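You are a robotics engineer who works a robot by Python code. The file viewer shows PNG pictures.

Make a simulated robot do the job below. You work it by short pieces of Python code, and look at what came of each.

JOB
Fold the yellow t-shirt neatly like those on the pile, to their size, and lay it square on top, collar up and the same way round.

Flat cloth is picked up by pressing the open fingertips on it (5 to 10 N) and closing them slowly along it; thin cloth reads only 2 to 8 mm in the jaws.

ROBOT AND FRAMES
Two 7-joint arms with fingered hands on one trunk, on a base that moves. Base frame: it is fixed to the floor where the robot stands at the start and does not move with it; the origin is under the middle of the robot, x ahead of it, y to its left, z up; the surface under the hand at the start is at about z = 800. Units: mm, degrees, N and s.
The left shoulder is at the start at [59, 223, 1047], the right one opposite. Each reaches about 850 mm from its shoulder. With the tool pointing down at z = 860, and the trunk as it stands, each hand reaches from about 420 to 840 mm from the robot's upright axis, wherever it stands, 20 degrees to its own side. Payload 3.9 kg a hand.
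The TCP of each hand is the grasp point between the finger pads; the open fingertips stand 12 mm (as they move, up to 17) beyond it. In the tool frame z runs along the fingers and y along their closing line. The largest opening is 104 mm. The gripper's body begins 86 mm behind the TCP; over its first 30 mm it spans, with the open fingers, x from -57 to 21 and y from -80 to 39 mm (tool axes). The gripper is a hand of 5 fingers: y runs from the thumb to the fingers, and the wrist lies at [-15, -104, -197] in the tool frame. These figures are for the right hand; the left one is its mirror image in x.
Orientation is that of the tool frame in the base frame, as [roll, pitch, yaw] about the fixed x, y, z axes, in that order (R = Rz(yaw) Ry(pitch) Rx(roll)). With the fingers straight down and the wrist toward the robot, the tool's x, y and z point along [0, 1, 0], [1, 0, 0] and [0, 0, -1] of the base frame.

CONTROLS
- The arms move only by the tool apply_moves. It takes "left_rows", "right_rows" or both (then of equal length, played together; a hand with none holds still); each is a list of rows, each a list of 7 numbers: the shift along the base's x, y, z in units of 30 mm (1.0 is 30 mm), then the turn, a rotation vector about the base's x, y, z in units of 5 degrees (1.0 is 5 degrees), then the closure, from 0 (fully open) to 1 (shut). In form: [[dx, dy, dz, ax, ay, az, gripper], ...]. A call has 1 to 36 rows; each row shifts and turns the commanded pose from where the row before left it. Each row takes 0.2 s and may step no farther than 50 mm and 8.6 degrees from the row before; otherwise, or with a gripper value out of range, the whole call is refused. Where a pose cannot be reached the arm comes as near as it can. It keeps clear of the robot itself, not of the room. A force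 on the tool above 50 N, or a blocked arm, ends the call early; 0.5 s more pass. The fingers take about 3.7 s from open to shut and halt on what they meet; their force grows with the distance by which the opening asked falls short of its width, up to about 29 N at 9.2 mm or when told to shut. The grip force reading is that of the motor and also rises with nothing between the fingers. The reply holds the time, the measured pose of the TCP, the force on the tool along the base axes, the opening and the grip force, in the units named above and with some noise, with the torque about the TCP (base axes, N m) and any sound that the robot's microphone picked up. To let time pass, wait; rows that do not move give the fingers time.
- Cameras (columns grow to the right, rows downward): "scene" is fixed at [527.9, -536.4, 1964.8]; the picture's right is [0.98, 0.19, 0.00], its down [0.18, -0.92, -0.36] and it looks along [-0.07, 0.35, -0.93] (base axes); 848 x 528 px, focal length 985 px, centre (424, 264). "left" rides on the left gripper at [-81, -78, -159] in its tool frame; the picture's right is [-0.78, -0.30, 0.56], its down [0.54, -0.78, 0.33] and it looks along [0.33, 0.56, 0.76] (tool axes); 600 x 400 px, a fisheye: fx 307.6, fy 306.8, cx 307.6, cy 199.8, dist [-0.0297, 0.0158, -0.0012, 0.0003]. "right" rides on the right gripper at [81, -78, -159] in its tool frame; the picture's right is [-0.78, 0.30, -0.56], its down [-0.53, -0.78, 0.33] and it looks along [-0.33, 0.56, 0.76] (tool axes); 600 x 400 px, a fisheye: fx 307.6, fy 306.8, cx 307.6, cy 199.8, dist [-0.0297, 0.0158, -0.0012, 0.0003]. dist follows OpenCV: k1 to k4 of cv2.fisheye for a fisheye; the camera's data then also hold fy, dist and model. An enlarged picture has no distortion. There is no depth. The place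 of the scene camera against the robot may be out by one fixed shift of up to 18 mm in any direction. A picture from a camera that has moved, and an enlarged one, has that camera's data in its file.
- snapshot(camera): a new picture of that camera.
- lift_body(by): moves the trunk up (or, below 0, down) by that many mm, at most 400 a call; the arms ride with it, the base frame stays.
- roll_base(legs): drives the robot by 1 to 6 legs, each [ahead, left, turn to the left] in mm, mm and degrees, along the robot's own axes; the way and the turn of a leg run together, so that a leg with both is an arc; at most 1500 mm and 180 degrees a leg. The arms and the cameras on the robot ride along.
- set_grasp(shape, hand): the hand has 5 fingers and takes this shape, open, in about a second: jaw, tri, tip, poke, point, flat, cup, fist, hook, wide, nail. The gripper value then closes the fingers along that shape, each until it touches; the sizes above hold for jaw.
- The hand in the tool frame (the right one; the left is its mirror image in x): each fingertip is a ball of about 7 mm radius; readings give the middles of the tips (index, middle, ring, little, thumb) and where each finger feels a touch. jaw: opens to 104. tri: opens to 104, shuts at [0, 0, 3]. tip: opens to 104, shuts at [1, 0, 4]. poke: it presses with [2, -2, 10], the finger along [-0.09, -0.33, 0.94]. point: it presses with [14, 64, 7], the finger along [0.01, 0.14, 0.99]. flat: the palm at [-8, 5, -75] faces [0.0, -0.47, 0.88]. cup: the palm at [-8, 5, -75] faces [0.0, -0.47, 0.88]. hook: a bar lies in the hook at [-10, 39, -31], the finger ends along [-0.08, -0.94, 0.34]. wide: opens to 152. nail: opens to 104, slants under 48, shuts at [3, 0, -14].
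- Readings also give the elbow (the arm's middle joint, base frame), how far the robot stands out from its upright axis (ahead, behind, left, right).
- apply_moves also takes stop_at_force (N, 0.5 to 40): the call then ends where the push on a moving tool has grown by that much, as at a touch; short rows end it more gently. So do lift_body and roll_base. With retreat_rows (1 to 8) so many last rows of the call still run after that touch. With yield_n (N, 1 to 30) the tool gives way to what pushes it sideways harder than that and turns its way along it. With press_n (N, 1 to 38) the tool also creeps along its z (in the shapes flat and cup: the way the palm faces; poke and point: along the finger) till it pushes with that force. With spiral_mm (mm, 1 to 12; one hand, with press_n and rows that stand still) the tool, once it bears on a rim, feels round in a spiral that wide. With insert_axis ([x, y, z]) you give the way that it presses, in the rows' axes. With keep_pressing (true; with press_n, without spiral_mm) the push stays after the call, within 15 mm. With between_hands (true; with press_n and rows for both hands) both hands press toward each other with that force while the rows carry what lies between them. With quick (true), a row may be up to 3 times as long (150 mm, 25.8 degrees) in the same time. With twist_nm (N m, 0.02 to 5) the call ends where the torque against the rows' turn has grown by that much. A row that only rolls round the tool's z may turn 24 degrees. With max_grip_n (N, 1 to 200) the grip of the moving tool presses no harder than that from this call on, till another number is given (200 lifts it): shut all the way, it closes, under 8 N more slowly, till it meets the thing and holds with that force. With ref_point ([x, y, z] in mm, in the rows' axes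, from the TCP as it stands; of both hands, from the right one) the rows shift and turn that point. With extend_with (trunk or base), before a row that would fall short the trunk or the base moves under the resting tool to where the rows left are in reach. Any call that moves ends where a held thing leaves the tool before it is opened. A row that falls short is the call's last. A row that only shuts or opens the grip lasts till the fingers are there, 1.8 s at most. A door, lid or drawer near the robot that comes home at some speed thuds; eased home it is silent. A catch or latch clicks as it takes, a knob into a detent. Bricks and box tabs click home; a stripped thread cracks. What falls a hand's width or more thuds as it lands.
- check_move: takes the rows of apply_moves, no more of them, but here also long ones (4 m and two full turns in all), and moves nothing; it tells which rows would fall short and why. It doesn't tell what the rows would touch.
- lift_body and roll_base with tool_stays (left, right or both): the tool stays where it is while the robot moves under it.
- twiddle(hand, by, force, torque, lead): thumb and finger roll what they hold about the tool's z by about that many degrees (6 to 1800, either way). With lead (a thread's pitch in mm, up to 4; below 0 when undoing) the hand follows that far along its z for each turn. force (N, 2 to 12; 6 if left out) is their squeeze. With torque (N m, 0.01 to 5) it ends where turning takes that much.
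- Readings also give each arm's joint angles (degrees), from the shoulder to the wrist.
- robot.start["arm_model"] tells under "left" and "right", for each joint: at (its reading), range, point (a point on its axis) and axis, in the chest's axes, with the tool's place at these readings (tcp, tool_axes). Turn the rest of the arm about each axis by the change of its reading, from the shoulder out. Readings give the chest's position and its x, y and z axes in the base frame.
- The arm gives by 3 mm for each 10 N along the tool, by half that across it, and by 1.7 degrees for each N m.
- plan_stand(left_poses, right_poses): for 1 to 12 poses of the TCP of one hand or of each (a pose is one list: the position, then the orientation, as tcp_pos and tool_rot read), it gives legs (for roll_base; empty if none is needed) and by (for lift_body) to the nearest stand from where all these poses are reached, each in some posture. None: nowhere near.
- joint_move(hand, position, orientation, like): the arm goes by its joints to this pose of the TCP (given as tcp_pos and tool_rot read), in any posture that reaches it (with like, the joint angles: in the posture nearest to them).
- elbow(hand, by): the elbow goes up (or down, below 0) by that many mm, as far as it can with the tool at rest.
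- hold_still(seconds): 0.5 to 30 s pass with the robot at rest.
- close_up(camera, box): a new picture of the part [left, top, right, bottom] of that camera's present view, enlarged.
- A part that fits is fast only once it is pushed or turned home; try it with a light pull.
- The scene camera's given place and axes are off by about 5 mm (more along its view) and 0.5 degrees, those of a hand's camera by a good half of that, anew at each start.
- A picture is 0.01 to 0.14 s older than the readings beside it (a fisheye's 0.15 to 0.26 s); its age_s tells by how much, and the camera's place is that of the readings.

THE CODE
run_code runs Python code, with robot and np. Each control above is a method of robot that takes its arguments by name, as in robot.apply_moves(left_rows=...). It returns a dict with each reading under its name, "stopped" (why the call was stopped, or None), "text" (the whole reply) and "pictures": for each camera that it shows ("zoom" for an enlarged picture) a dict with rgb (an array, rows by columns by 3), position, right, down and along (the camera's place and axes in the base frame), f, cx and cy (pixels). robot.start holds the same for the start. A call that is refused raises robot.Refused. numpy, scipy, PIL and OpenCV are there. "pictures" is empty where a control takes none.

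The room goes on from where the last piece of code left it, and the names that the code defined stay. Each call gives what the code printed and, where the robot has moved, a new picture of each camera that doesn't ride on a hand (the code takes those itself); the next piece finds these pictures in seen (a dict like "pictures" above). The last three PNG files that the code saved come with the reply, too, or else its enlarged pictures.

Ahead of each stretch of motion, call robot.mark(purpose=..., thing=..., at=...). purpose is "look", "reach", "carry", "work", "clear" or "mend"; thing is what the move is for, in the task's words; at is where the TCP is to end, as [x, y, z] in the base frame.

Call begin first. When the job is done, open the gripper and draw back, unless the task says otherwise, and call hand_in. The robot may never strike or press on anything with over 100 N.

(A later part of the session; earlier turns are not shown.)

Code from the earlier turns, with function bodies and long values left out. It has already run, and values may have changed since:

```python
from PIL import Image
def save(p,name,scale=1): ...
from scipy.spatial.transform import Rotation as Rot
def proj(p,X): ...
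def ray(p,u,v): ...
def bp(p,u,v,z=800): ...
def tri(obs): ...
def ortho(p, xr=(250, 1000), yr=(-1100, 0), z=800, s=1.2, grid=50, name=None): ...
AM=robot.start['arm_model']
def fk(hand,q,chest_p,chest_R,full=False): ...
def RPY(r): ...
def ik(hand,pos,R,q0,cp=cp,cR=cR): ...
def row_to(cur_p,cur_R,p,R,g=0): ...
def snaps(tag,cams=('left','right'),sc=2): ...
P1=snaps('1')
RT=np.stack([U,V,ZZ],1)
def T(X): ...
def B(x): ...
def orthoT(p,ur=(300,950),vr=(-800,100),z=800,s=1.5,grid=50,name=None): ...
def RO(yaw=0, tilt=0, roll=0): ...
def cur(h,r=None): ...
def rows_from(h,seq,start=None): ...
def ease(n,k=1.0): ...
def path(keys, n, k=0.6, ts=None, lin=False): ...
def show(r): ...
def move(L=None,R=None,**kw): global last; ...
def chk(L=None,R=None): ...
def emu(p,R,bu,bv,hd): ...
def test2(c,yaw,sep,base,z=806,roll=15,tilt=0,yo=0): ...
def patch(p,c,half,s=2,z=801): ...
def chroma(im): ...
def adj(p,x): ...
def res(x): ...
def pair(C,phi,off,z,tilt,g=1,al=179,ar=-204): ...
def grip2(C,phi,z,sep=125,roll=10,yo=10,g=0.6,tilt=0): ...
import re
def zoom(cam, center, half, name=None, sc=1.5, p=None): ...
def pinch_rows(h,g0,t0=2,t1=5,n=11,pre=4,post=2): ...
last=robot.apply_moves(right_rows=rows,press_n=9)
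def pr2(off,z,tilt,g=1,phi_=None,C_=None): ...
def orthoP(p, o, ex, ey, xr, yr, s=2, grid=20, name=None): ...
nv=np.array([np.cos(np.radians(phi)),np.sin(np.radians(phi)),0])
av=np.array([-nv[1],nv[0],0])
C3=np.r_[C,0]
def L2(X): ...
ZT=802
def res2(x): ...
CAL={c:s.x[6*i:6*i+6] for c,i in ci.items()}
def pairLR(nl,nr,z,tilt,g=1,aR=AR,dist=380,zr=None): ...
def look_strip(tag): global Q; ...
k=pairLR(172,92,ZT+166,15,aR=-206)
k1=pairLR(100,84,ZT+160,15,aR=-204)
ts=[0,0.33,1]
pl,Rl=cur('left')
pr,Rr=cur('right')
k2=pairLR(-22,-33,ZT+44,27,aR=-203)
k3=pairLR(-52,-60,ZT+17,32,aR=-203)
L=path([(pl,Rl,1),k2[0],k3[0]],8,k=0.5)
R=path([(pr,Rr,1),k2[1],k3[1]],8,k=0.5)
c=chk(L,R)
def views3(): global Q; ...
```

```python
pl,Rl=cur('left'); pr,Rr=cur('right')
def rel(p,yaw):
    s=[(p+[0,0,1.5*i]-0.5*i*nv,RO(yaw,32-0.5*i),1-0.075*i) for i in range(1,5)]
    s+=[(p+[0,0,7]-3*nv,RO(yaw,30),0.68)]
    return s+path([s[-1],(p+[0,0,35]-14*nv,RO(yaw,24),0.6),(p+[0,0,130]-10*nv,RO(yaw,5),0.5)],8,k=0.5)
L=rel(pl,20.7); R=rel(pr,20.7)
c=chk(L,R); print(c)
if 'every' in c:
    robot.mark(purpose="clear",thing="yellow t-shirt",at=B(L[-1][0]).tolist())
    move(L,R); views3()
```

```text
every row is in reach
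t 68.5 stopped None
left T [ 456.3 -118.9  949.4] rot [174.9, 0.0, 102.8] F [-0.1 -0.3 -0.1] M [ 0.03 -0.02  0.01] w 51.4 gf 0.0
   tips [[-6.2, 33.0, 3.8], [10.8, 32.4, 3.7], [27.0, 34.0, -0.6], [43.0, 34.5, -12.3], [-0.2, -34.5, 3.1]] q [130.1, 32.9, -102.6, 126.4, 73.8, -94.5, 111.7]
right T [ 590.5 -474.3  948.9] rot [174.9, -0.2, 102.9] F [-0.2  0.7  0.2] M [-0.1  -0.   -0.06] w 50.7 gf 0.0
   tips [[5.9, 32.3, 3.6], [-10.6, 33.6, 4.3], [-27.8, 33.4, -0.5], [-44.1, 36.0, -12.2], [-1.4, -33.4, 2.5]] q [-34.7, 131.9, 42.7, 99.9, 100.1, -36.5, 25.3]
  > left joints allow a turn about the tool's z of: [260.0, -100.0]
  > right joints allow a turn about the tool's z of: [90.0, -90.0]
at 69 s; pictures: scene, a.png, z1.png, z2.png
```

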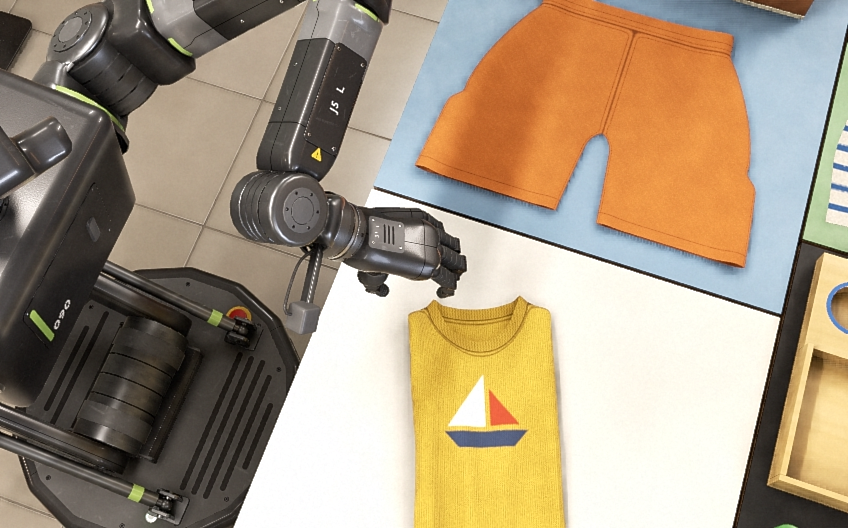

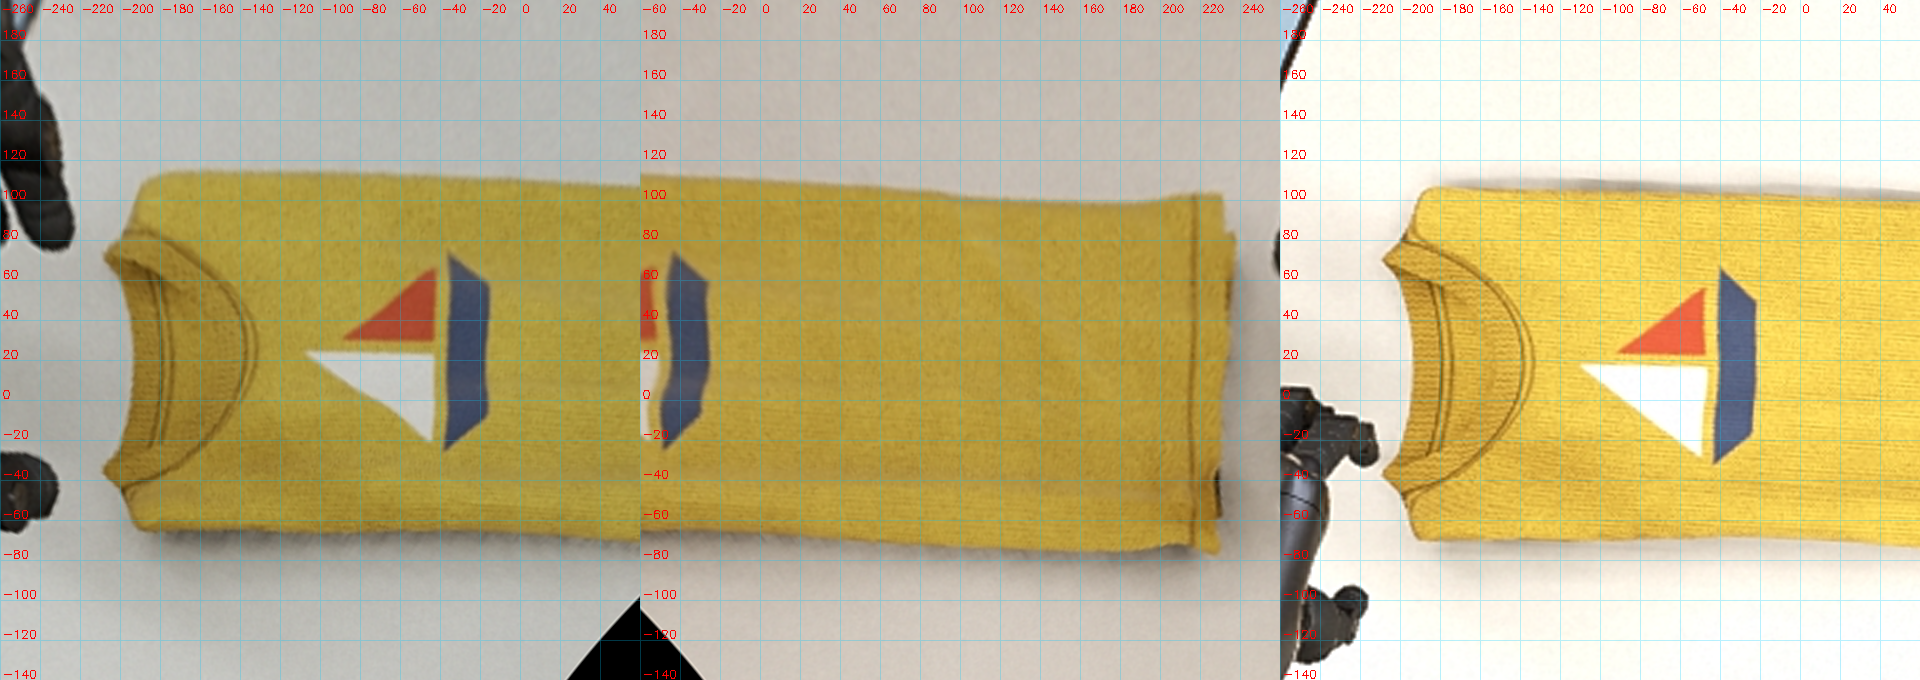

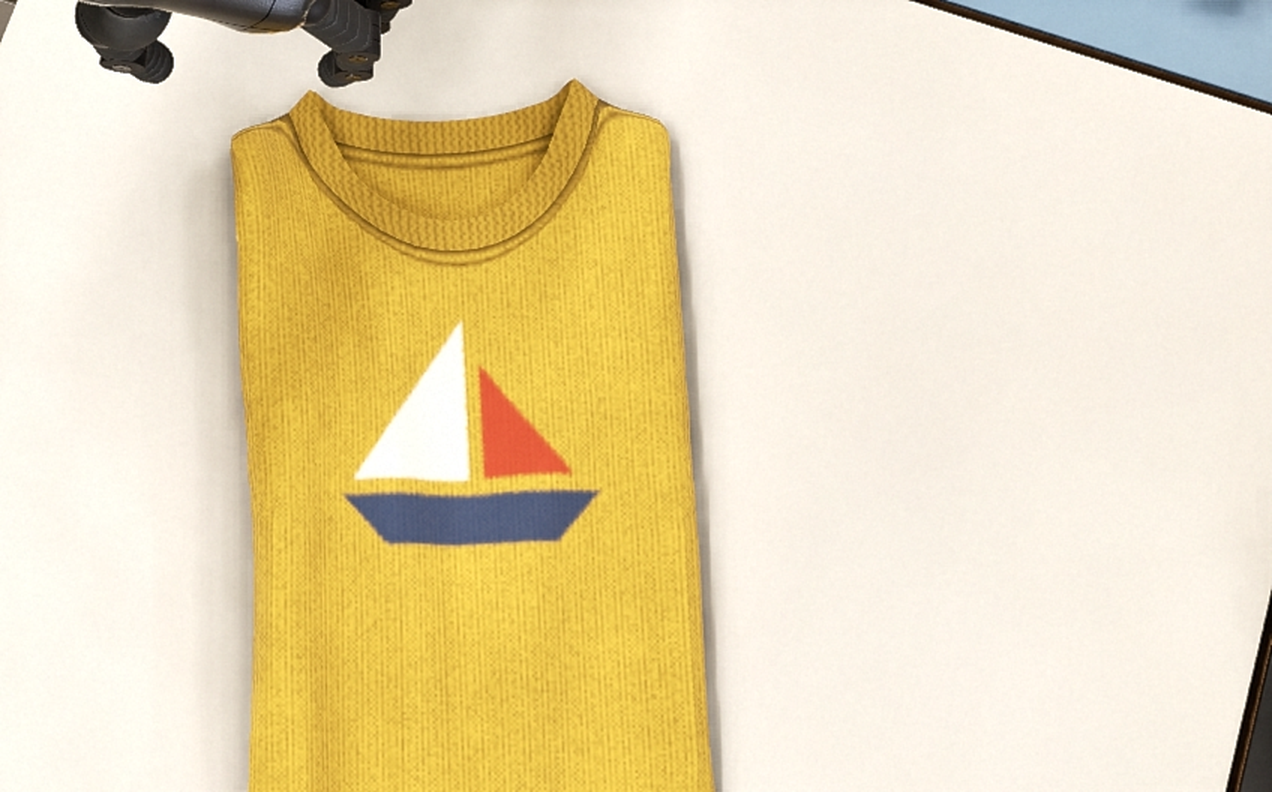

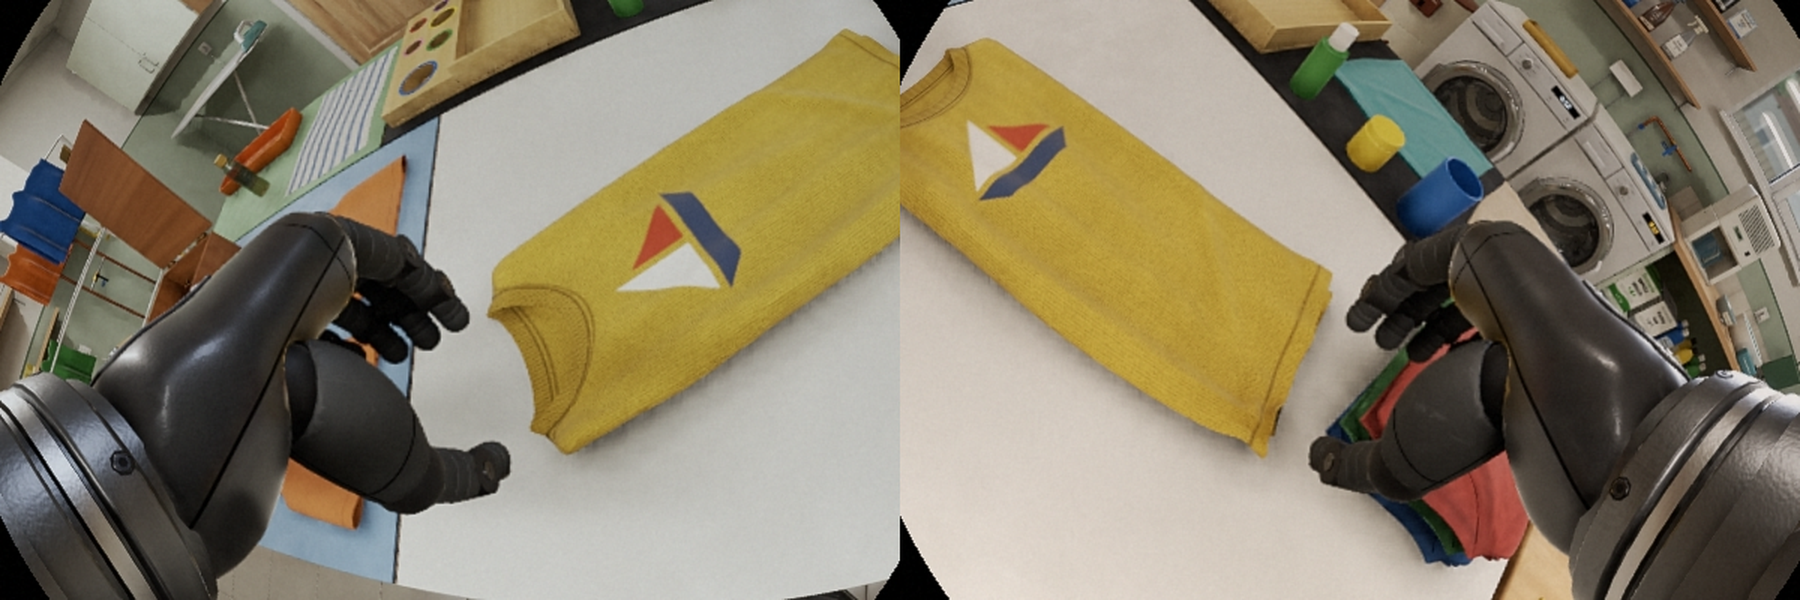

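```python
for uv in ((333,620),(22,408),(840,745)):
    print(uv,T(bp(P1['right'],uv[0]/2,uv[1]/2,0)).round())
orthoT(P1['right'],ur=(0,500),vr=(-1000,0),z=0,s=1.2,name='a.png')
z=zoom('scene',T(Q['left']['position']),45,'z1.png',1.2)
za=adj(z,CAL['scene']); print(proj(za,Q['left']['position'])*1.2, 'mm/px',np.dot(Q['left']['position']-za['position'],za['along'])/za['f']/1.2)
p,R=cur('left')
for d in np.eye(3): print(d,(proj(za,Q['left']['position']+B(R@d*20))-proj(za,Q['left']['position']))*1.2)
z=robot.close_up(camera='right',box=[170,150,320,330])['pictures']['zoom']; save(z,'z2.png',1.5)
```

```text
(333, 620) [ 373. -734.    0.]
(22, 408) [366.   7.   0.]
(840, 745) [  545. -2225.     0.]
[596.71615096 337.51516474] mm/px 0.1325937463750858
[1. 0. 0.] [   1.63719041 -142.7465738 ]
[0. 1. 0.] [149.05517654  -8.38298255]
[0. 0. 1.] [29.00126079 44.49033823]
at 69 s; pictures: a.png, z1.png, z2.png
```

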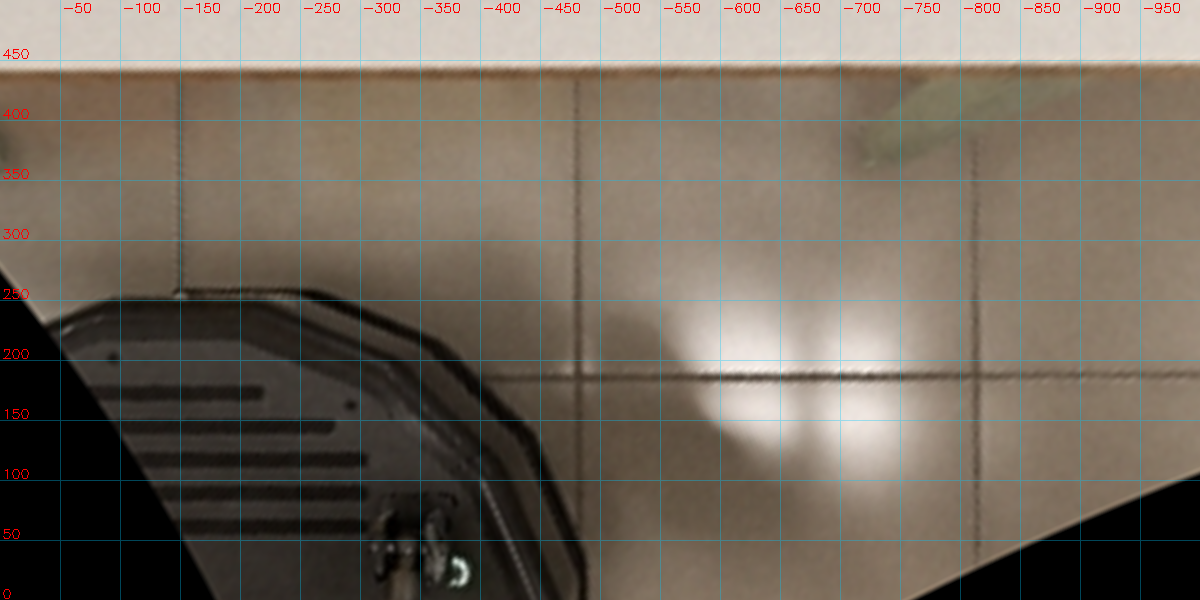

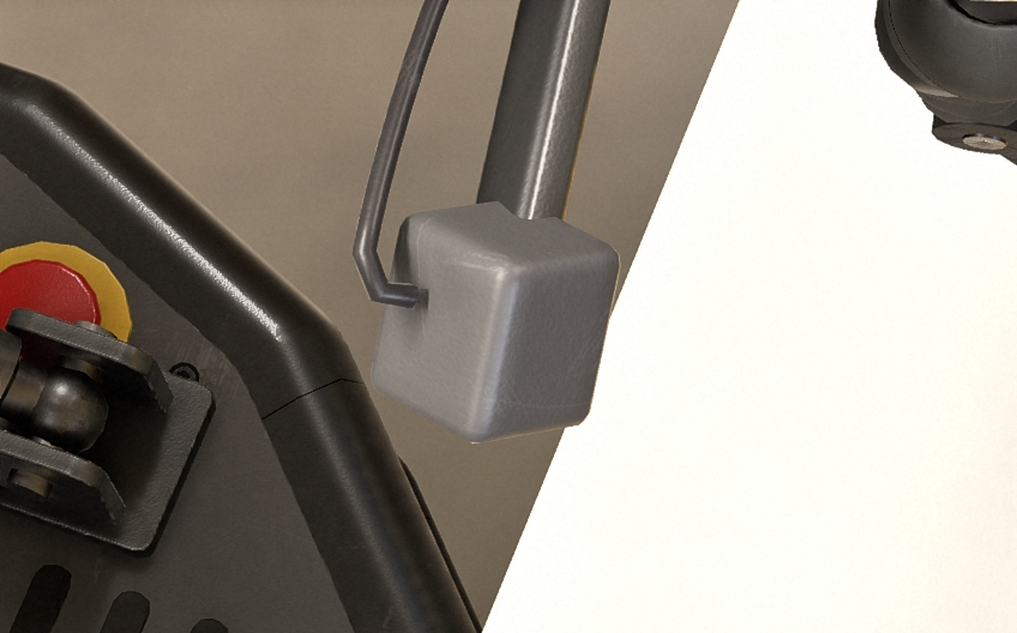

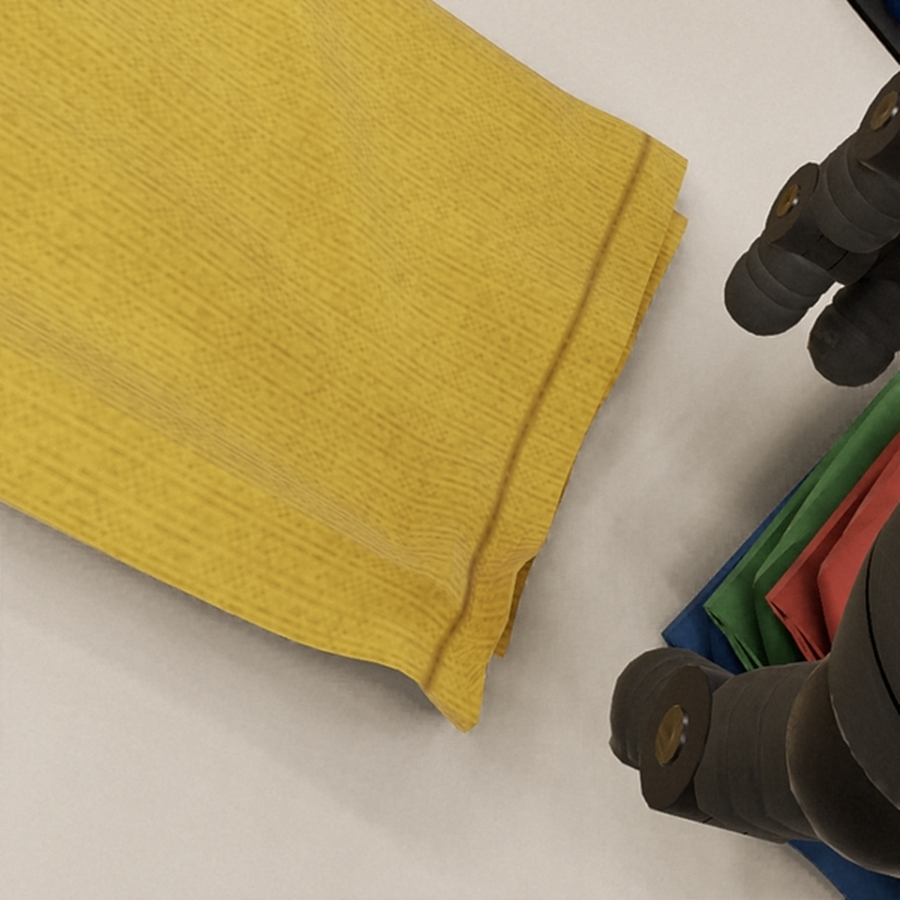

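```python
C2=(C3+15*nv-22*av)[:2]; phi2=21
def grip2(C,phi,z,sep=120,roll=8,yo=12,g=0.42,tilt=3):
    yaw=phi-90
    lft=np.array([-np.sin(np.radians(yaw)),np.cos(np.radians(yaw)),0])
    return (np.r_[C,z]+lft*sep/2,RO(yaw-yo,tilt,-roll),g),(np.r_[C,z]-lft*sep/2,RO(yaw+yo,tilt,roll),g)
gl,gr=grip2(C2,phi2,815); print(gl[0],gr[0])
# check the sign of roll: wrist/camera positions
for h,g in (('left',gl),('right',gr)):
    sx=-1 if h=='left' else 1
    print(h,'cam',(g[0]+g[1]@[sx*97,-90,-168]).round(),'wrist',(g[0]+g[1]@[-15*sx,-104,-197]).round())
cp=np.array(last['chest position']); cR=np.array(last['chest axes']).T
def ikT(h,p,R,q0): return ik(h,B(p),RT@R,np.array(q0,float),cp,cR)
rng=np.random.default_rng(0)
def sols(h,p,R,N=25):
    lo,hi=np.array(AM[h]['range']).T; out=[]
    for i in range(N):
        q,e=ikT(h,p,R,rng.uniform(lo,hi)*0.8)
        if e<1:
            pts=fk(h,q,cp,cR,True)[2]; out.append((q.round(),T(pts[3]).round(),round(float(np.minimum(q-lo,hi-q).min()))))
    return sorted(out,key=lambda t:-t[2])
for s_ in sols('right',gr[0],gr[1])[:12]: print(s_)
print()
for s_ in sols('left',gl[0],gl[1])[:6]: print(s_)
```

```text
[ 658.16392846 -253.27686893  815.        ] [ 546.13427728 -296.28102287  815.        ]
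left cam [ 570. -167.  990.] wrist [ 681. -134. 1002.]
right cam [ 554. -174.  990.] wrist [ 449. -223. 1002.]
(array([ 114.,   10., -115.,   95.,   71.,  -94.,  145.]), array([ 380., -495., 1116.]), 21)
(array([ 111.,   11., -112.,   95., -111.,   97.,  -36.]), array([ 381., -500., 1103.]), 18)
(array([  93.,   14.,  -90.,   95., -130.,  113.,  -46.]), array([ 381., -518., 1010.]), 2)
(array([  93.,   14.,  -90.,   95., -130.,  113.,  -46.]), array([ 381., -518., 1010.]), 2)
(array([  93.,   14.,  -90.,   95.,   50., -113.,  134.]), array([ 381., -518., 1011.]), 2)
(array([  93.,   14.,  -90.,   95.,   50., -113.,  134.]), array([ 381., -518., 1011.]), 2)
(array([  93.,   14.,  -90.,   95.,   50., -113.,  134.]), array([ 381., -518., 1011.]), 2)
at 69 s; pictures: none, as the robot has not moved
```

```python
qn=np.array(last['right_joint angles'])
for A,yawA in (((520,-400,960),-20),((540,-440,970),0),((500,-380,980),-30)):
    q,e=ikT('right',np.array(A,float),RO(yawA,3,8),[115,25,-105,110,70,-88,100]); print(A,q.round(),round(e,1))
    for t in np.linspace(0,1,6):
        p_,R_,pts=fk('right',qn+(q-qn)*t,cp,cR,True); print('   ',T(p_).round(),'elbow',T(pts[3]).round(),'z axis',T(R_[:,2]).round(2))
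```

```text
(520, -400, 960) [124.  46. -99. 119.  68. -84.  96.] 0.0
    [ 589. -472.  950.] elbow [ 232. -690. 1200.] z axis [ 0.08  0.03 -1.  ]
    [ 529. -658.  977.] elbow [ 112. -751. 1182.] z axis [ 0.1   0.09 -0.99]
    [ 484. -686.  922.] elbow [  67. -781. 1091.] z axis [ 0.11  0.35 -0.93]
    [ 500. -583.  886.] elbow [ 122. -777. 1017.] z axis [ 0.04  0.54 -0.84]
    [ 517. -454.  908.] elbow [ 223. -741. 1032.] z axis [-0.05  0.46 -0.88]
    [ 520. -400.  960.] elbow [ 282. -679. 1142.] z axis [ 0.1   0.11 -0.99]
(540, -440, 970) [122.  57. -96. 113.  75. -69.  63.] 0.0
    [ 589. -472.  950.] elbow [ 232. -690. 1200.] z axis [ 0.08  0.03 -1.  ]
    [ 540. -657.  992.] elbow [ 115. -745. 1192.] z axis [ 0.14  0.03 -0.99]
    [ 494. -708.  953.] elbow [  60. -777. 1114.] z axis [ 0.16  0.23 -0.96]
    [ 508. -635.  913.] elbow [  94. -782. 1040.] z axis [ 0.12  0.42 -0.9 ]
    [ 534. -514.  926.] elbow [ 179. -762. 1035.] z axis [ 0.02  0.41 -0.91]
    [ 540. -440.  970.] elbow [ 243. -720. 1118.] z axis [ 0.05  0.14 -0.99]
(500, -380, 980) [127.  40. -97. 119.  73. -95. 109.] 0.0
    [ 589. -472.  950.] elbow [ 232. -690. 1200.] z axis [ 0.08  0.03 -1.  ]
    [ 524. -657.  975.] elbow [ 109. -754. 1176.] z axis [ 0.09  0.14 -0.99]
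    [ 480. -670.  919.] elbow [  71. -782. 1077.] z axis [ 0.09  0.44 -0.89]
    [ 495. -552.  892.] elbow [ 140. -771. 1006.] z axis [-0.01  0.62 -0.78]
    [ 502. -422.  923.] elbow [ 249. -724. 1037.] z axis [-0.1   0.5  -0.86]
    [ 500. -380.  980.] elbow [ 298. -650. 1166.] z axis [ 0.11  0.09 -0.99]
at 69 s; pictures: none, as the robot has not moved
```

```python
A=np.array([520,-400,965.]); RA=RO(-20,3,8)
q,e=ikT('right',A,RA,[115,25,-105,110,70,-88,100])
robot.mark(purpose="reach",thing="yellow t-shirt",at=B(gr[0]).tolist())
last=robot.joint_move(hand='right',position=B(A).tolist(),orientation=Rot.from_matrix(RT@RA).as_euler('xyz',degrees=True).tolist(),like=q.tolist()); show(last)
print(T(last['left_elbow']),T(last['right_elbow']))
gl,gr=grip2(C2,phi2,870)
print(chk([gl],[gr]))
```

```text
t 74.1 stopped None
left T [ 456.1 -118.9  948.9] rot [174.9, -0.1, 102.8] F [-0.  -0.4 -0.1] M [ 0.03 -0.03  0.02] w 51.4 gf 0.1
   tips [[-6.2, 33.0, 3.8], [10.8, 32.4, 3.7], [27.0, 34.0, -0.6], [43.0, 34.5, -12.3], [-0.2, -34.5, 3.1]] q [129.9, 32.7, -102.9, 126.5, 73.5, -94.4, 111.9]
right T [ 519.8 -400.6  964.9] rot [177.2, -7.9, 62.1] F [0.3 0.6 0.3] M [-0.07  0.07 -0.05] w 50.7 gf 0.0
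   tips [[5.9, 32.3, 3.6], [-10.6, 33.6, 4.3], [-27.8, 33.4, -0.5], [-44.1, 36.0, -12.2], [-1.4, -33.4, 2.5]] q [120.5, 46.4, -93.9, 118.3, 67.7, -87.4, 94.4]
[ 309.08400795  149.03716325 1188.        ] [ 284.74787994 -680.66926247 1132.        ]
every row is in reach
at 74 s; pictures: scene
```

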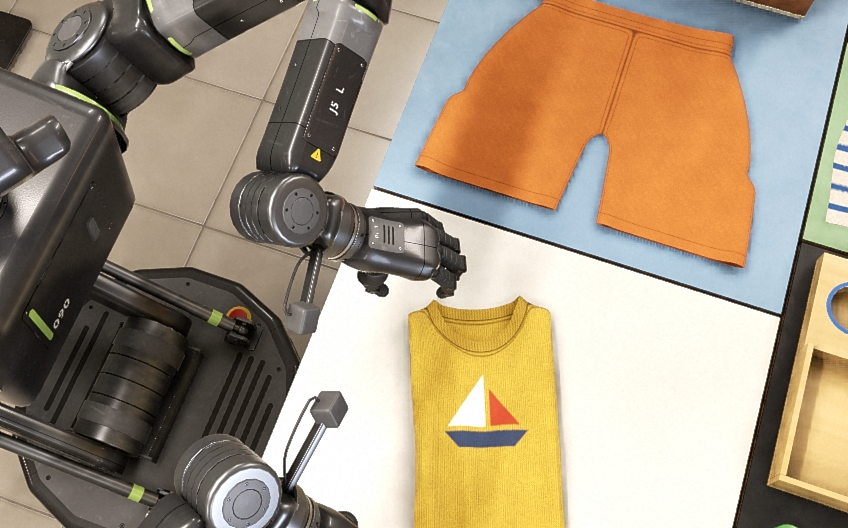

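```python
def g2(C,yaw,z,tilt=6,g=1,sep=120,roll=8,yo=12):
    # both hands as one rigid pair; tilt is about the line between them
    lft=np.array([-np.sin(np.radians(yaw)),np.cos(np.radians(yaw)),0]); Rt=Rot.from_rotvec(-lft*(tilt-6),degrees=True).as_matrix()
    return (np.r_[C,z]+lft*sep/2,Rt@RO(yaw-yo,6,-roll),g),(np.r_[C,z]-lft*sep/2,Rt@RO(yaw+yo,6,roll),g)
def emu2(k,base): return [emu(x[0],x[1],*base)+(x[2],) for x in k]
def cl(t): return re.sub(r'; with extend_with[^)]*\)',')',t)
ks=[g2(C2,-69,870),g2(C2,-69,812),g2(C2,-69,950),g2(C2,-69,1060),g2((580,-250),-35,1100),g2((570,-237),0,1120)]
print(cl(chk([k[0] for k in ks],[k[1] for k in ks])))
for bu in (55,):
  for tl in (10,0,-10,-20):
    k2=ks+[emu2(g2((640,-613),0,1075),(bu,-613,0)),emu2(g2((740,-613),0,970),(bu,-613,0)),emu2(g2((835,-613),0,875,tl),(bu,-613,0))]
    print(bu,tl,cl(chk([k[0] for k in k2],[k[1] for k in k2])))
```

```text
left hand would fall short: row 4 (row 4: the arm is stretched; short by 110.0 mm and 0.0 degrees; another posture of the arm reaches the last pose)
55 10 left hand would fall short: row 4 (row 4: the arm is stretched; short by 110.0 mm and 0.0 degrees; another posture of the arm reaches the last pose)
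55 0 left hand would fall short: row 4, 9 (row 4: the arm is stretched; short by 110.0 mm and 0.0 degrees; the last pose is in reach with the trunk moved by -50.0 mm)
right hand would fall short: row 9 (row 9: the arm is stretched; short by 3.0 mm and 0.0 degrees; the last pose is in reach with the trunk moved by -50.0 mm)
55 -10 left hand would fall short: row 4, 9 (row 4: the arm is stretched; short by 110.0 mm and 0.0 degrees; the last pose is in reach with the trunk moved by -150.0 mm)
right hand would fall short: row 9 (row 9: the arm is stretched; short by 36.0 mm and 4.0 degrees; the last pose is in reach with the trunk moved by -150.0 mm)
55 -20 left hand would fall short: row 4, 9 (row 4: the arm is stretched; short by 110.0 mm and 0.0 degrees; no clear posture reaches the last pose from here; it does with the base 100.0 mm ahead and 0.0 to the left and the trunk moved by -150.0)
right hand would fall short: row 9 (row 9: the arm is stretched; short by 55.0 mm and 10.0 degrees; no clear posture reaches the last pose from here; it does with the base 100.0 mm ahead and 0.0 to the left and the trunk moved by -150.0)
at 74 s; pictures: scene
```

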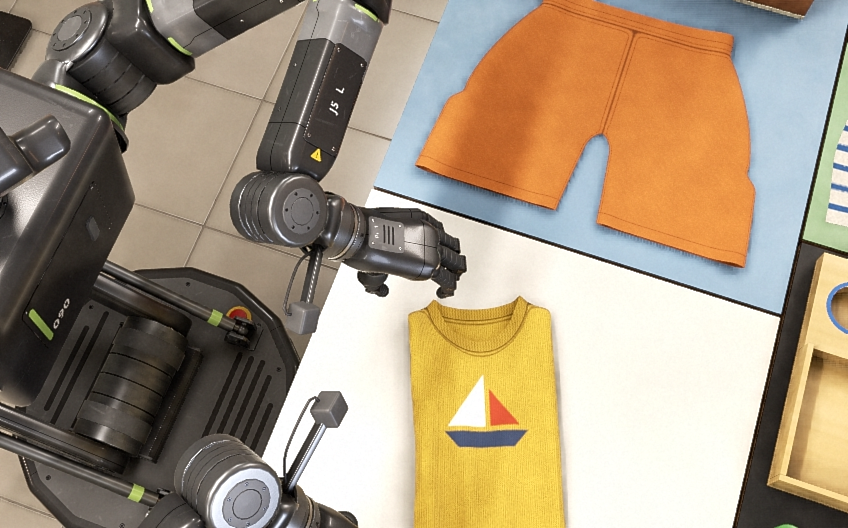

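```python
def body(h,p,R):
    sx=-1 if h=='left' else 1
    def seg(a,b,r,n=6): return [(p+R@(np.array([sx*a[0],a[1],a[2]])*(1-t)+np.array([sx*b[0],b[1],b[2]])*t),r) for t in np.linspace(0,1,n)]
    cam=seg((85,-86,-168),(85,-86,-168),17,1)+seg((20,-90,-180),(80,-86,-170),8)
    hand=seg((-15,-104,-197),(-15,-60,-145),40)+seg((-17,-40,-125),(-17,15,-85),38)+seg((6,40,-70),(6,40,0),10)+seg((0,-45,-70),(0,-40,0),14)
    return cam,hand
def clear(L,R):
    out=[]
    for l,r in zip(L,R):
        a=sum(body('left',l[0],l[1]),[]); b=sum(body('right',r[0],r[1]),[])
        out.append(round(min(np.linalg.norm(x[0]-y[0])-x[1]-y[1] for x in a for y in b)))
    return out
pl,Rl=cur('left'); pr,Rr=cur('right')
gl,gr=g2(C2,-69,945,g=0.42)
L=path([(pl,Rl,.5),(np.array([610,-175,945.]),RO(-50,5,-6),.45),gl],15,ts=[0,.6,1]); R=path([(pr,Rr,.5),(np.array([522,-365,955.]),RO(-40,5,8),.45),gr],15,ts=[0,.6,1])
print(clear(L,R)); c=cl(chk(L,R)); print(c)
```

```text
[68, 69, 69, 70, 72, 73, 75, 77, 75, 64, 49, 33, 20, 12, 7]
every row is in reach
at 74 s; pictures: scene
```

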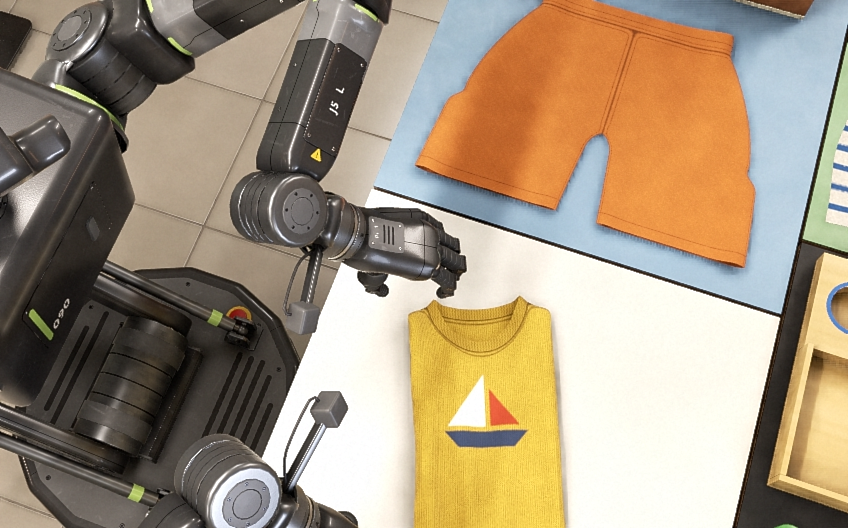

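```python
gl,gr=g2(np.array(C2)-12*nv[:2],-69,955,g=0.42,sep=145,yo=14,tilt=4)
L=path([(pl,Rl,.5),(np.array([610,-175,950.]),RO(-50,5,-6),.45),gl],15,ts=[0,.6,1]); R=path([(pr,Rr,.5),(np.array([515,-370,960.]),RO(-40,5,8),.45),gr],15,ts=[0,.6,1])
print(clear(L,R)); c=cl(chk(L,R)); print(c)
if 'every' in c:
    move(L,R)
    last=robot.lift_body(by=-85); show(last); print(last['chest position'],last['chest axes'],last['trunk travel left (down, up)'],T(last['left_elbow']),T(last['right_elbow']))
    views3()
```

```text
[67, 68, 68, 70, 71, 74, 77, 81, 82, 74, 63, 53, 46, 42, 40]
left hand would fall short: row 15 (row 15: the arm is stretched; short by 9.0 mm and 3.0 degrees; the last pose is in reach with the trunk moved by -50.0 mm)
at 74 s; pictures: scene
```

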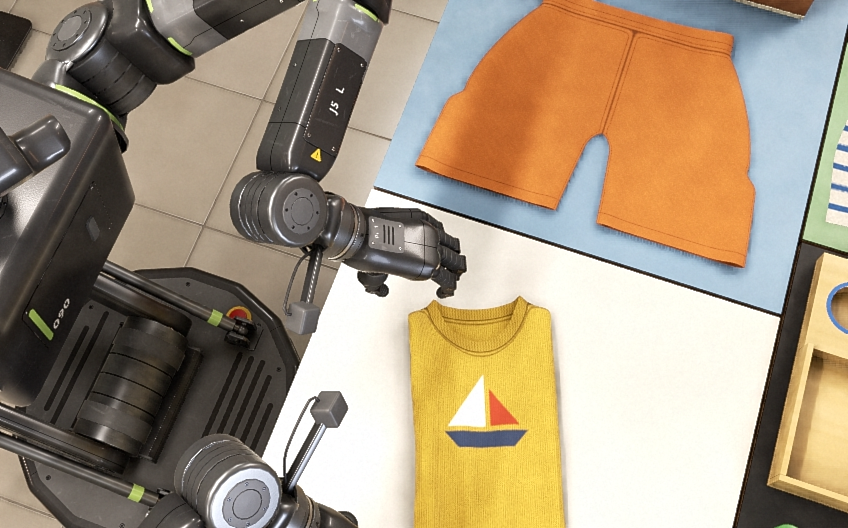

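```python
L=path([(pl,Rl,.5),L[11]],12); R=path([(pr,Rr,.5),R[11]],12)
L=[(a,b,0.42 if i>5 else 0.46) for i,(a,b,g) in enumerate(L)]; R=[(a,b,0.42 if i>5 else 0.46) for i,(a,b,g) in enumerate(R)]
print(clear(L,R)); c=cl(chk(L,R)); print(c)
if 'every' in c and min(clear(L,R))>20:
    move(L,R)
    last=robot.lift_body(by=-85); show(last); print(last['chest position'],last['chest axes'],last['trunk travel left (down, up)'],T(last['left_elbow']),T(last['right_elbow']))
    views3()
```

```text
[65, 62, 58, 54, 49, 43, 38, 35, 36, 41, 47, 53]
every row is in reach
Traceback (most recent call last):
  File "code41", line 6, in <module>
    move(L,R)
    ~~~~^^^^^
  File "code9", line 43, in move
    last=robot.apply_moves(**a,**kw); show(last); return last
Refused: row 4 steps farther than a row can; nothing moved
at 74 s; pictures: scene
```

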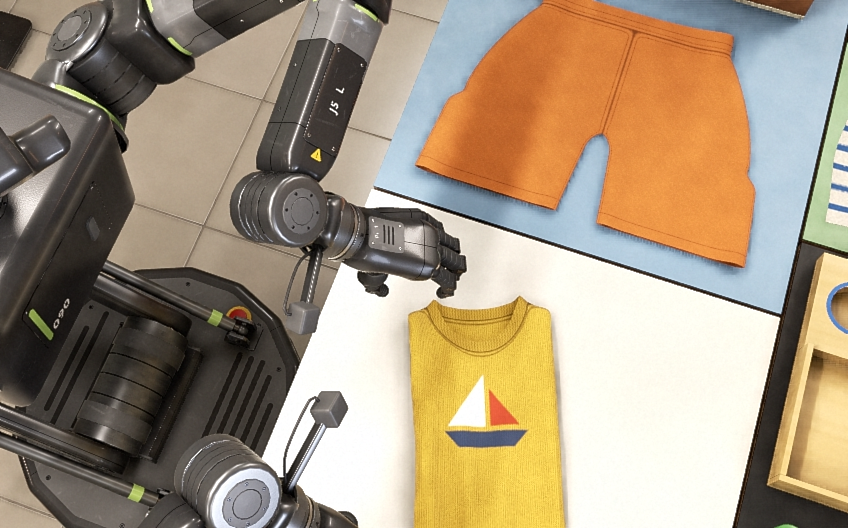

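```python
eL,eR=L[-1],R[-1]
L=path([(pl,Rl,.5),eL],16,k=0.5); R=path([(pr,Rr,.5),eR],16,k=0.5)
print(clear(L,R),max(np.linalg.norm(r[3:6])*5 for r in rows_from('left',L))); c=cl(chk(L,R)); print(c)
if 'every' in c and min(clear(L,R))>20:
    move(L,R)
    last=robot.lift_body(by=-85); show(last); print(last['chest position'],last['chest axes'],last['trunk travel left (down, up)'],T(last['left_elbow']),T(last['right_elbow']))
    views3()
```

```text
[65, 63, 60, 58, 55, 51, 47, 43, 39, 36, 35, 35, 38, 43, 48, 53] 7.416452102702253
every row is in reach
t 77.9 stopped None
left T [ 646.2 -221.3  953. ] rot [175.8, 7.7, 10.4] F [ 0.2  0.  -0.2] M [-0.02  0.03 -0.02] w 59.6 gf 0.0
   tips [[-5.9, 36.9, 4.5], [11.5, 36.7, 3.6], [28.4, 36.6, 0.5], [41.8, 39.5, -11.3], [0.4, -38.0, 3.4]] q [105.8, 13.4, -81.2, 45.6, 118.1, -72.8, -38.0]
right T [ 519.5 -331.5  957. ] rot [175.6, -8.8, 31.6] F [-0.1  0.5  0.3] M [-0.03  0.02 -0.04] w 59.6 gf 0.0
   tips [[5.5, 36.6, 3.7], [-10.8, 36.7, 4.4], [-28.2, 36.9, 0.2], [-41.9, 39.7, -12.5], [-0.4, -37.7, 3.2]] q [129.6, 21.0, -106.1, 107.2, 79.0, -100.3, 133.8]
  > left joints allow a turn about the tool's z of: [10.0, -130.0]
  > right joints allow a turn about the tool's z of: [80.0, -280.0]
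t 79.5 stopped None
left T [ 645.3 -221.6  871.1] rot [175.8, 7.2, 10.3] F [ 0.1  0.  -0.1] M [-0.02  0.01 -0.02] w 59.6 gf 0.1
   tips [[-5.9, 36.9, 4.5], [11.5, 36.7, 3.6], [28.4, 36.6, 0.5], [41.8, 39.5, -11.3], [0.4, -38.0, 3.4]] q [97.8, 11.1, -40.2, 63.3, 81.0, -91.5, -24.4]
right T [ 517.9 -332.   874.8] rot [175.6, -8.6, 31.7] F [0.1 0.9 0.2] M [-0.11  0.05 -0.09] w 59.6 gf 0.0
   tips [[5.5, 36.6, 3.7], [-10.8, 36.7, 4.4], [-28.2, 36.9, 0.2], [-41.9, 39.7, -12.5], [-0.4, -37.7, 3.2]] q [130.4, 23.6, -90.7, 114.3, 77.1, -115.4, 136.2]
[33.7, -241.5, 956.9] [[0.9364, -0.1334, -0.3245], [0.1411, 0.99, 0.0002], [0.3212, -0.0459, 0.9459]] [-87.0, 304.0] [422.72895674  38.95162553 898.        ] [ 388.18505452 -569.99066962 1058.        ]
at 80 s; pictures: scene, a.png, z1.png, z2.png
```

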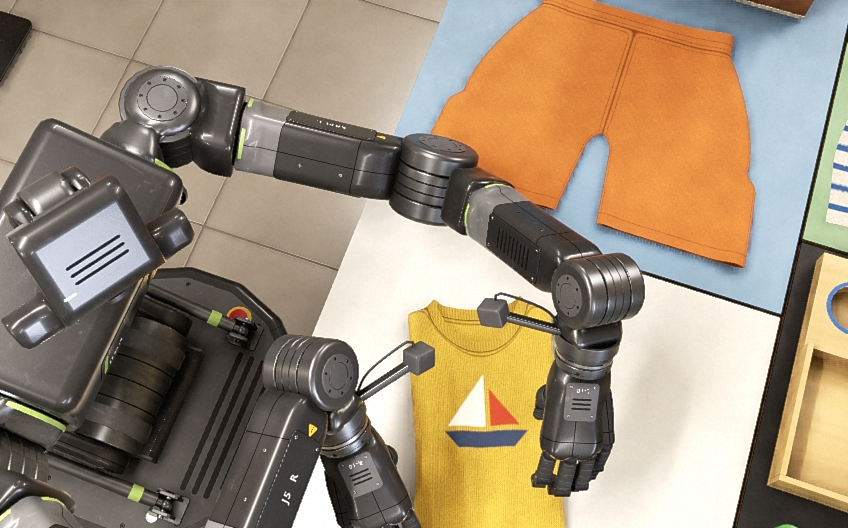

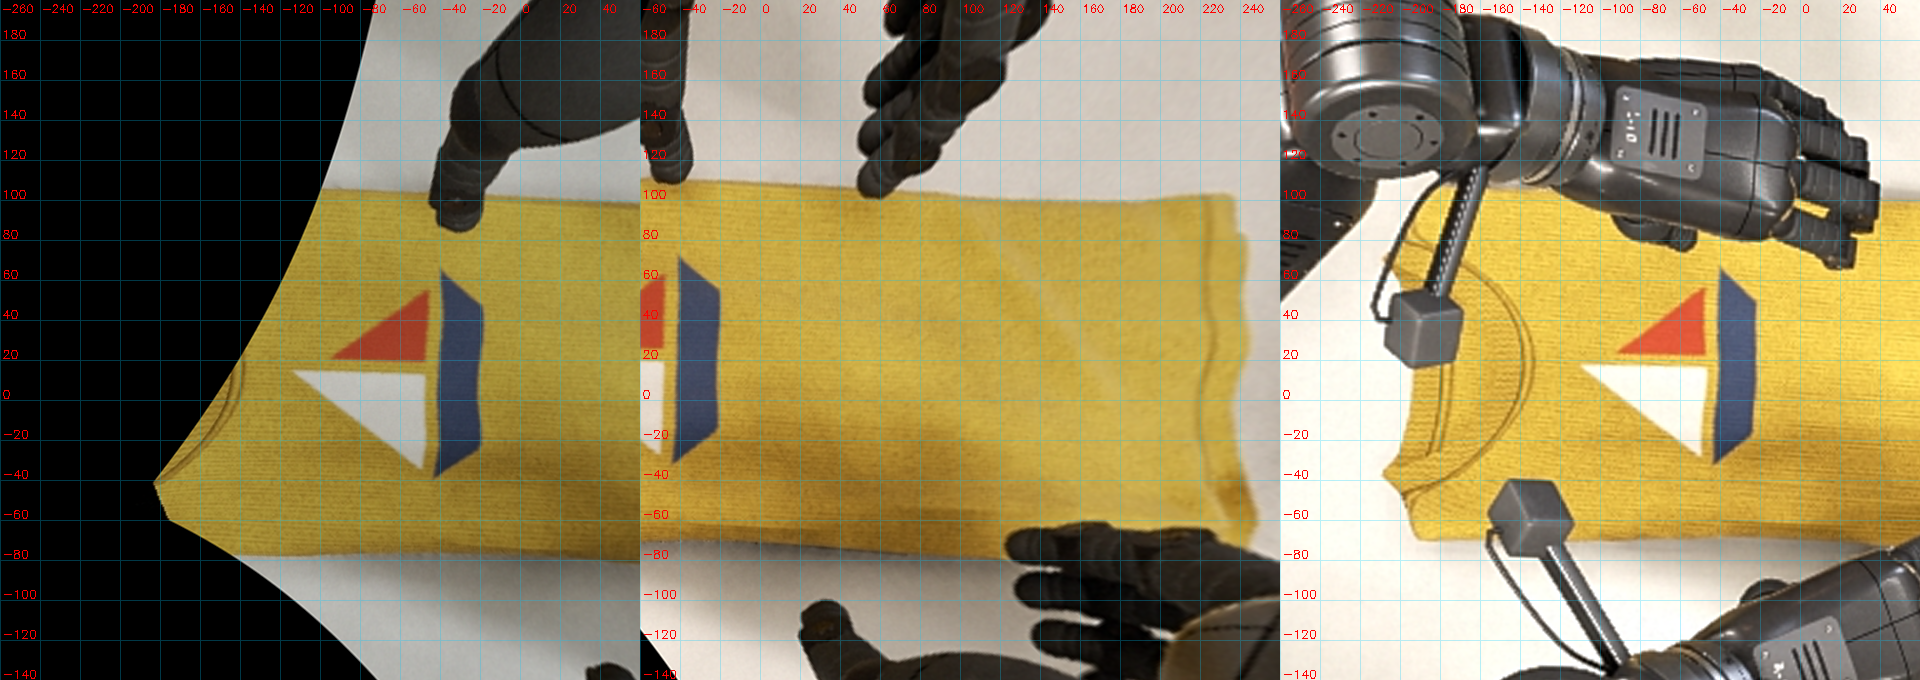

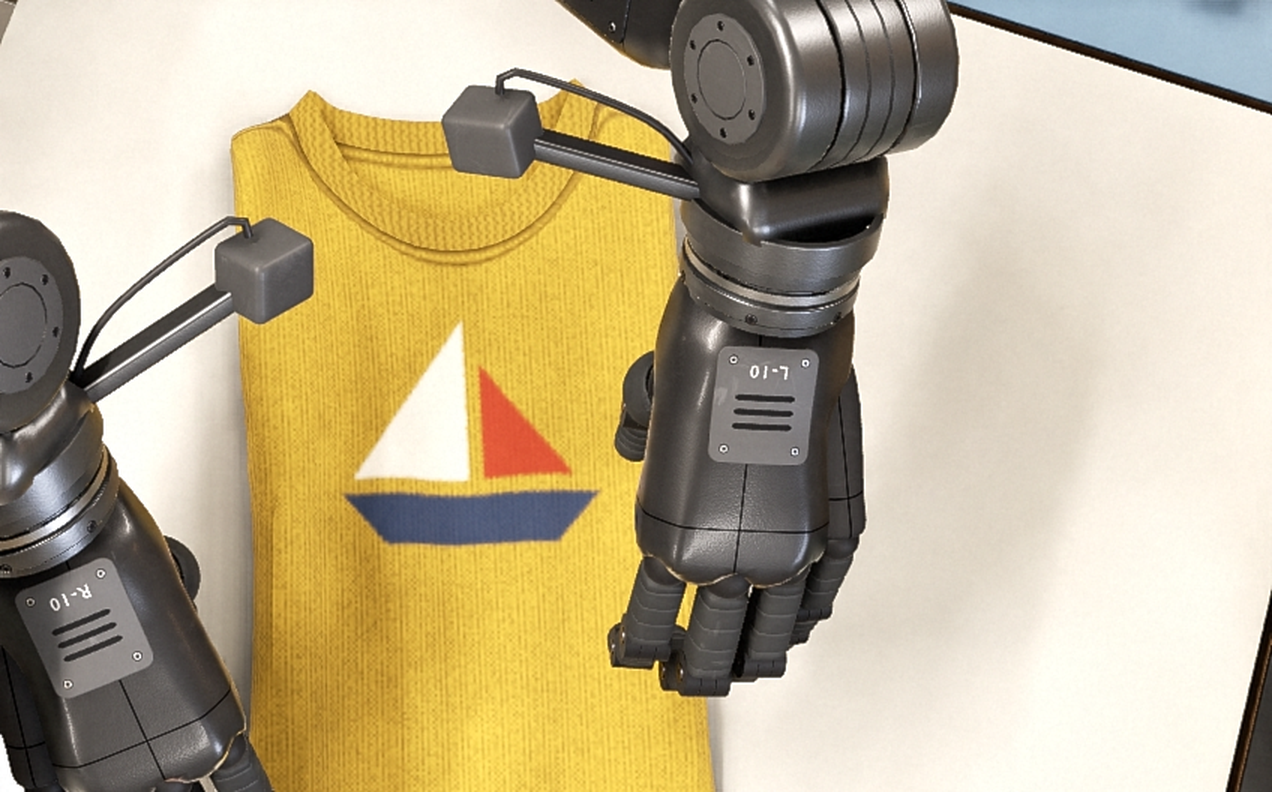

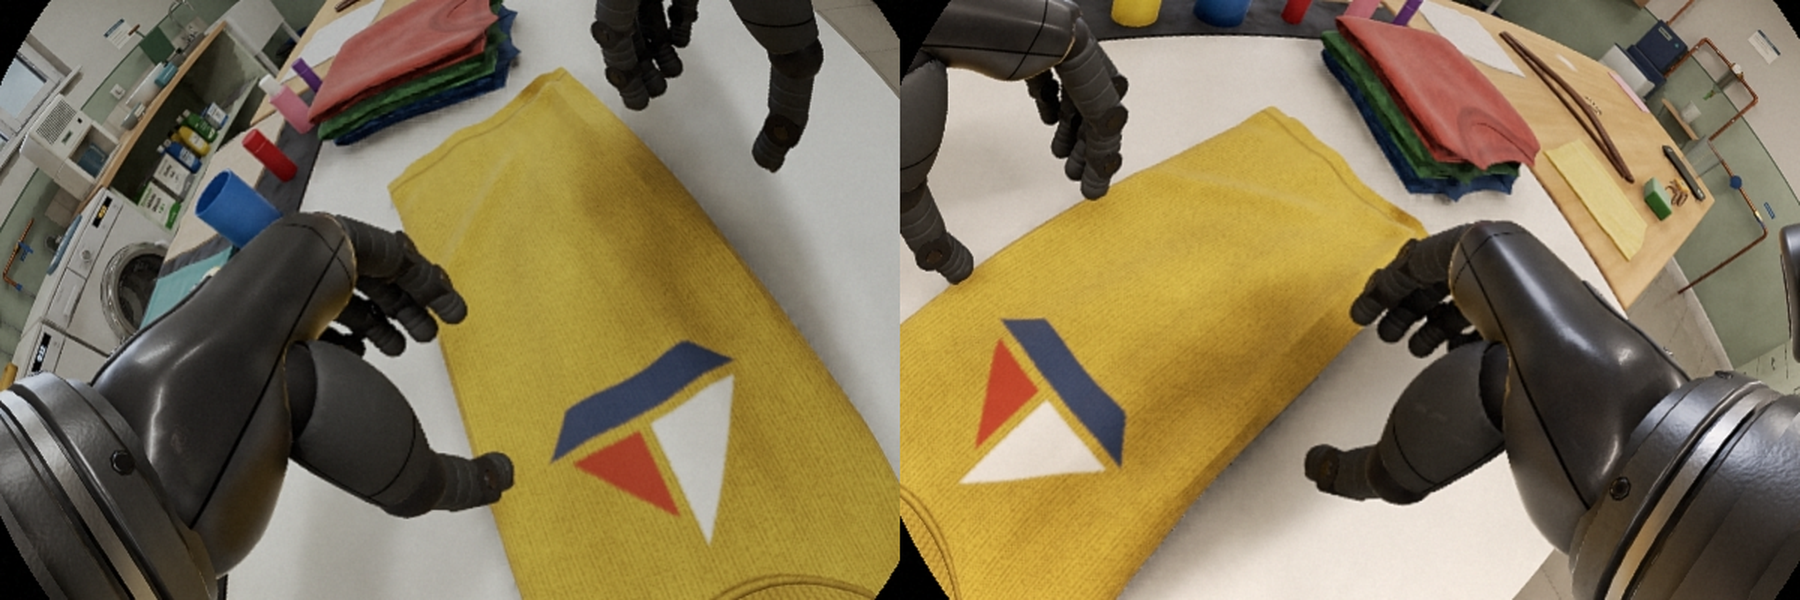

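```python
last=robot.elbow(hand='left',by=140); show(last); print(T(last['left_elbow']),T(last['right_elbow']))
YO=14
ks=[g2(C2,-69,835,yo=YO,tilt=3),g2(C2,-69,812,yo=YO,tilt=3),g2(C2,-69,812,yo=YO,tilt=9),g2(C2,-69,930,yo=YO,tilt=9),g2((600,-270),-55,1050,yo=YO,tilt=9),g2((600,-250),-25,1100,yo=YO,tilt=9),g2((590,-237),0,1120,yo=YO,tilt=9)]
print(clear([k[0] for k in ks],[k[1] for k in ks]))
print(cl(chk([k[0] for k in ks],[k[1] for k in ks])))
for bu in (55,):
  for tl in (0,-10,-20):
    k2=ks+[emu2(g2((640,-613),0,1075,yo=YO),(bu,-613,0)),emu2(g2((740,-613),0,970,yo=YO),(bu,-613,0)),emu2(g2((835,-613),0,875,tl,yo=YO),(bu,-613,0))]
    print(bu,tl,cl(chk([k[0] for k in k2],[k[1] for k in k2])))
```

```text
t 81.4 stopped None
left T [ 646.3 -221.8  867.8] rot [175.9, 7.4, 10.3] F [0.1 0.  0.1] M [-0.01  0.01 -0.01] w 59.6 gf 0.1
   tips [[-5.9, 36.9, 4.5], [11.5, 36.7, 3.6], [28.4, 36.6, 0.5], [41.8, 39.5, -11.3], [0.4, -38.0, 3.4]] q [125.7, 20.8, -100.4, 62.9, 134.1, -61.8, -34.2]
right T [ 519.1 -332.   872.2] rot [175.8, -8.4, 31.6] F [-0.1  0.4  0.3] M [-0.03  0.02 -0.02] w 59.6 gf 0.1
   tips [[5.5, 36.6, 3.7], [-10.8, 36.7, 4.4], [-28.2, 36.9, 0.2], [-41.9, 39.7, -12.5], [-0.4, -37.7, 3.2]] q [130.1, 23.6, -90.9, 114.1, 77.0, -115.3, 136.1]
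[ 402.8135876   86.6210924 1032.       ] [ 389.17507817 -569.84976839 1057.        ]
[15, 15, 15, 15, 15, 15, 15]
every row is in reach
55 0 every row is in reach
55 -10 left hand would fall short: row 10 (row 10: the arm is stretched; short by 12.0 mm and 1.0 degrees; no clear posture reaches the last pose from here; it does with the base 100.0 mm ahead and 0.0 to the left; it does with the tool turned by [-5.0, -14.0, 3.0] degrees about the base axes)
right hand would fall short: row 10 (row 10: the arm is stretched; short by 11.0 mm and 1.0 degrees; the last pose is in reach with the trunk moved by -50.0 mm)
55 -20 left hand would fall short: row 10 (row 10: the arm is stretched; short by 40.0 mm and 7.0 degrees; no clear posture reaches the last pose from here; it does with the base 100.0 mm ahead and 0.0 to the left; it does with the tool turned by [-9.0, -28.0, 7.0] degrees about the base axes)
right hand would fall short: row 10 (row 10: the arm is stretched; short by 39.0 mm and 7.0 degrees; no clear posture reaches the last pose from here; it does with the base 100.0 mm ahead and 0.0 to the left; it does with the tool turned by [1.0, -29.0, -7.0] degrees about the base axes)
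at 81 s; pictures: scene
```

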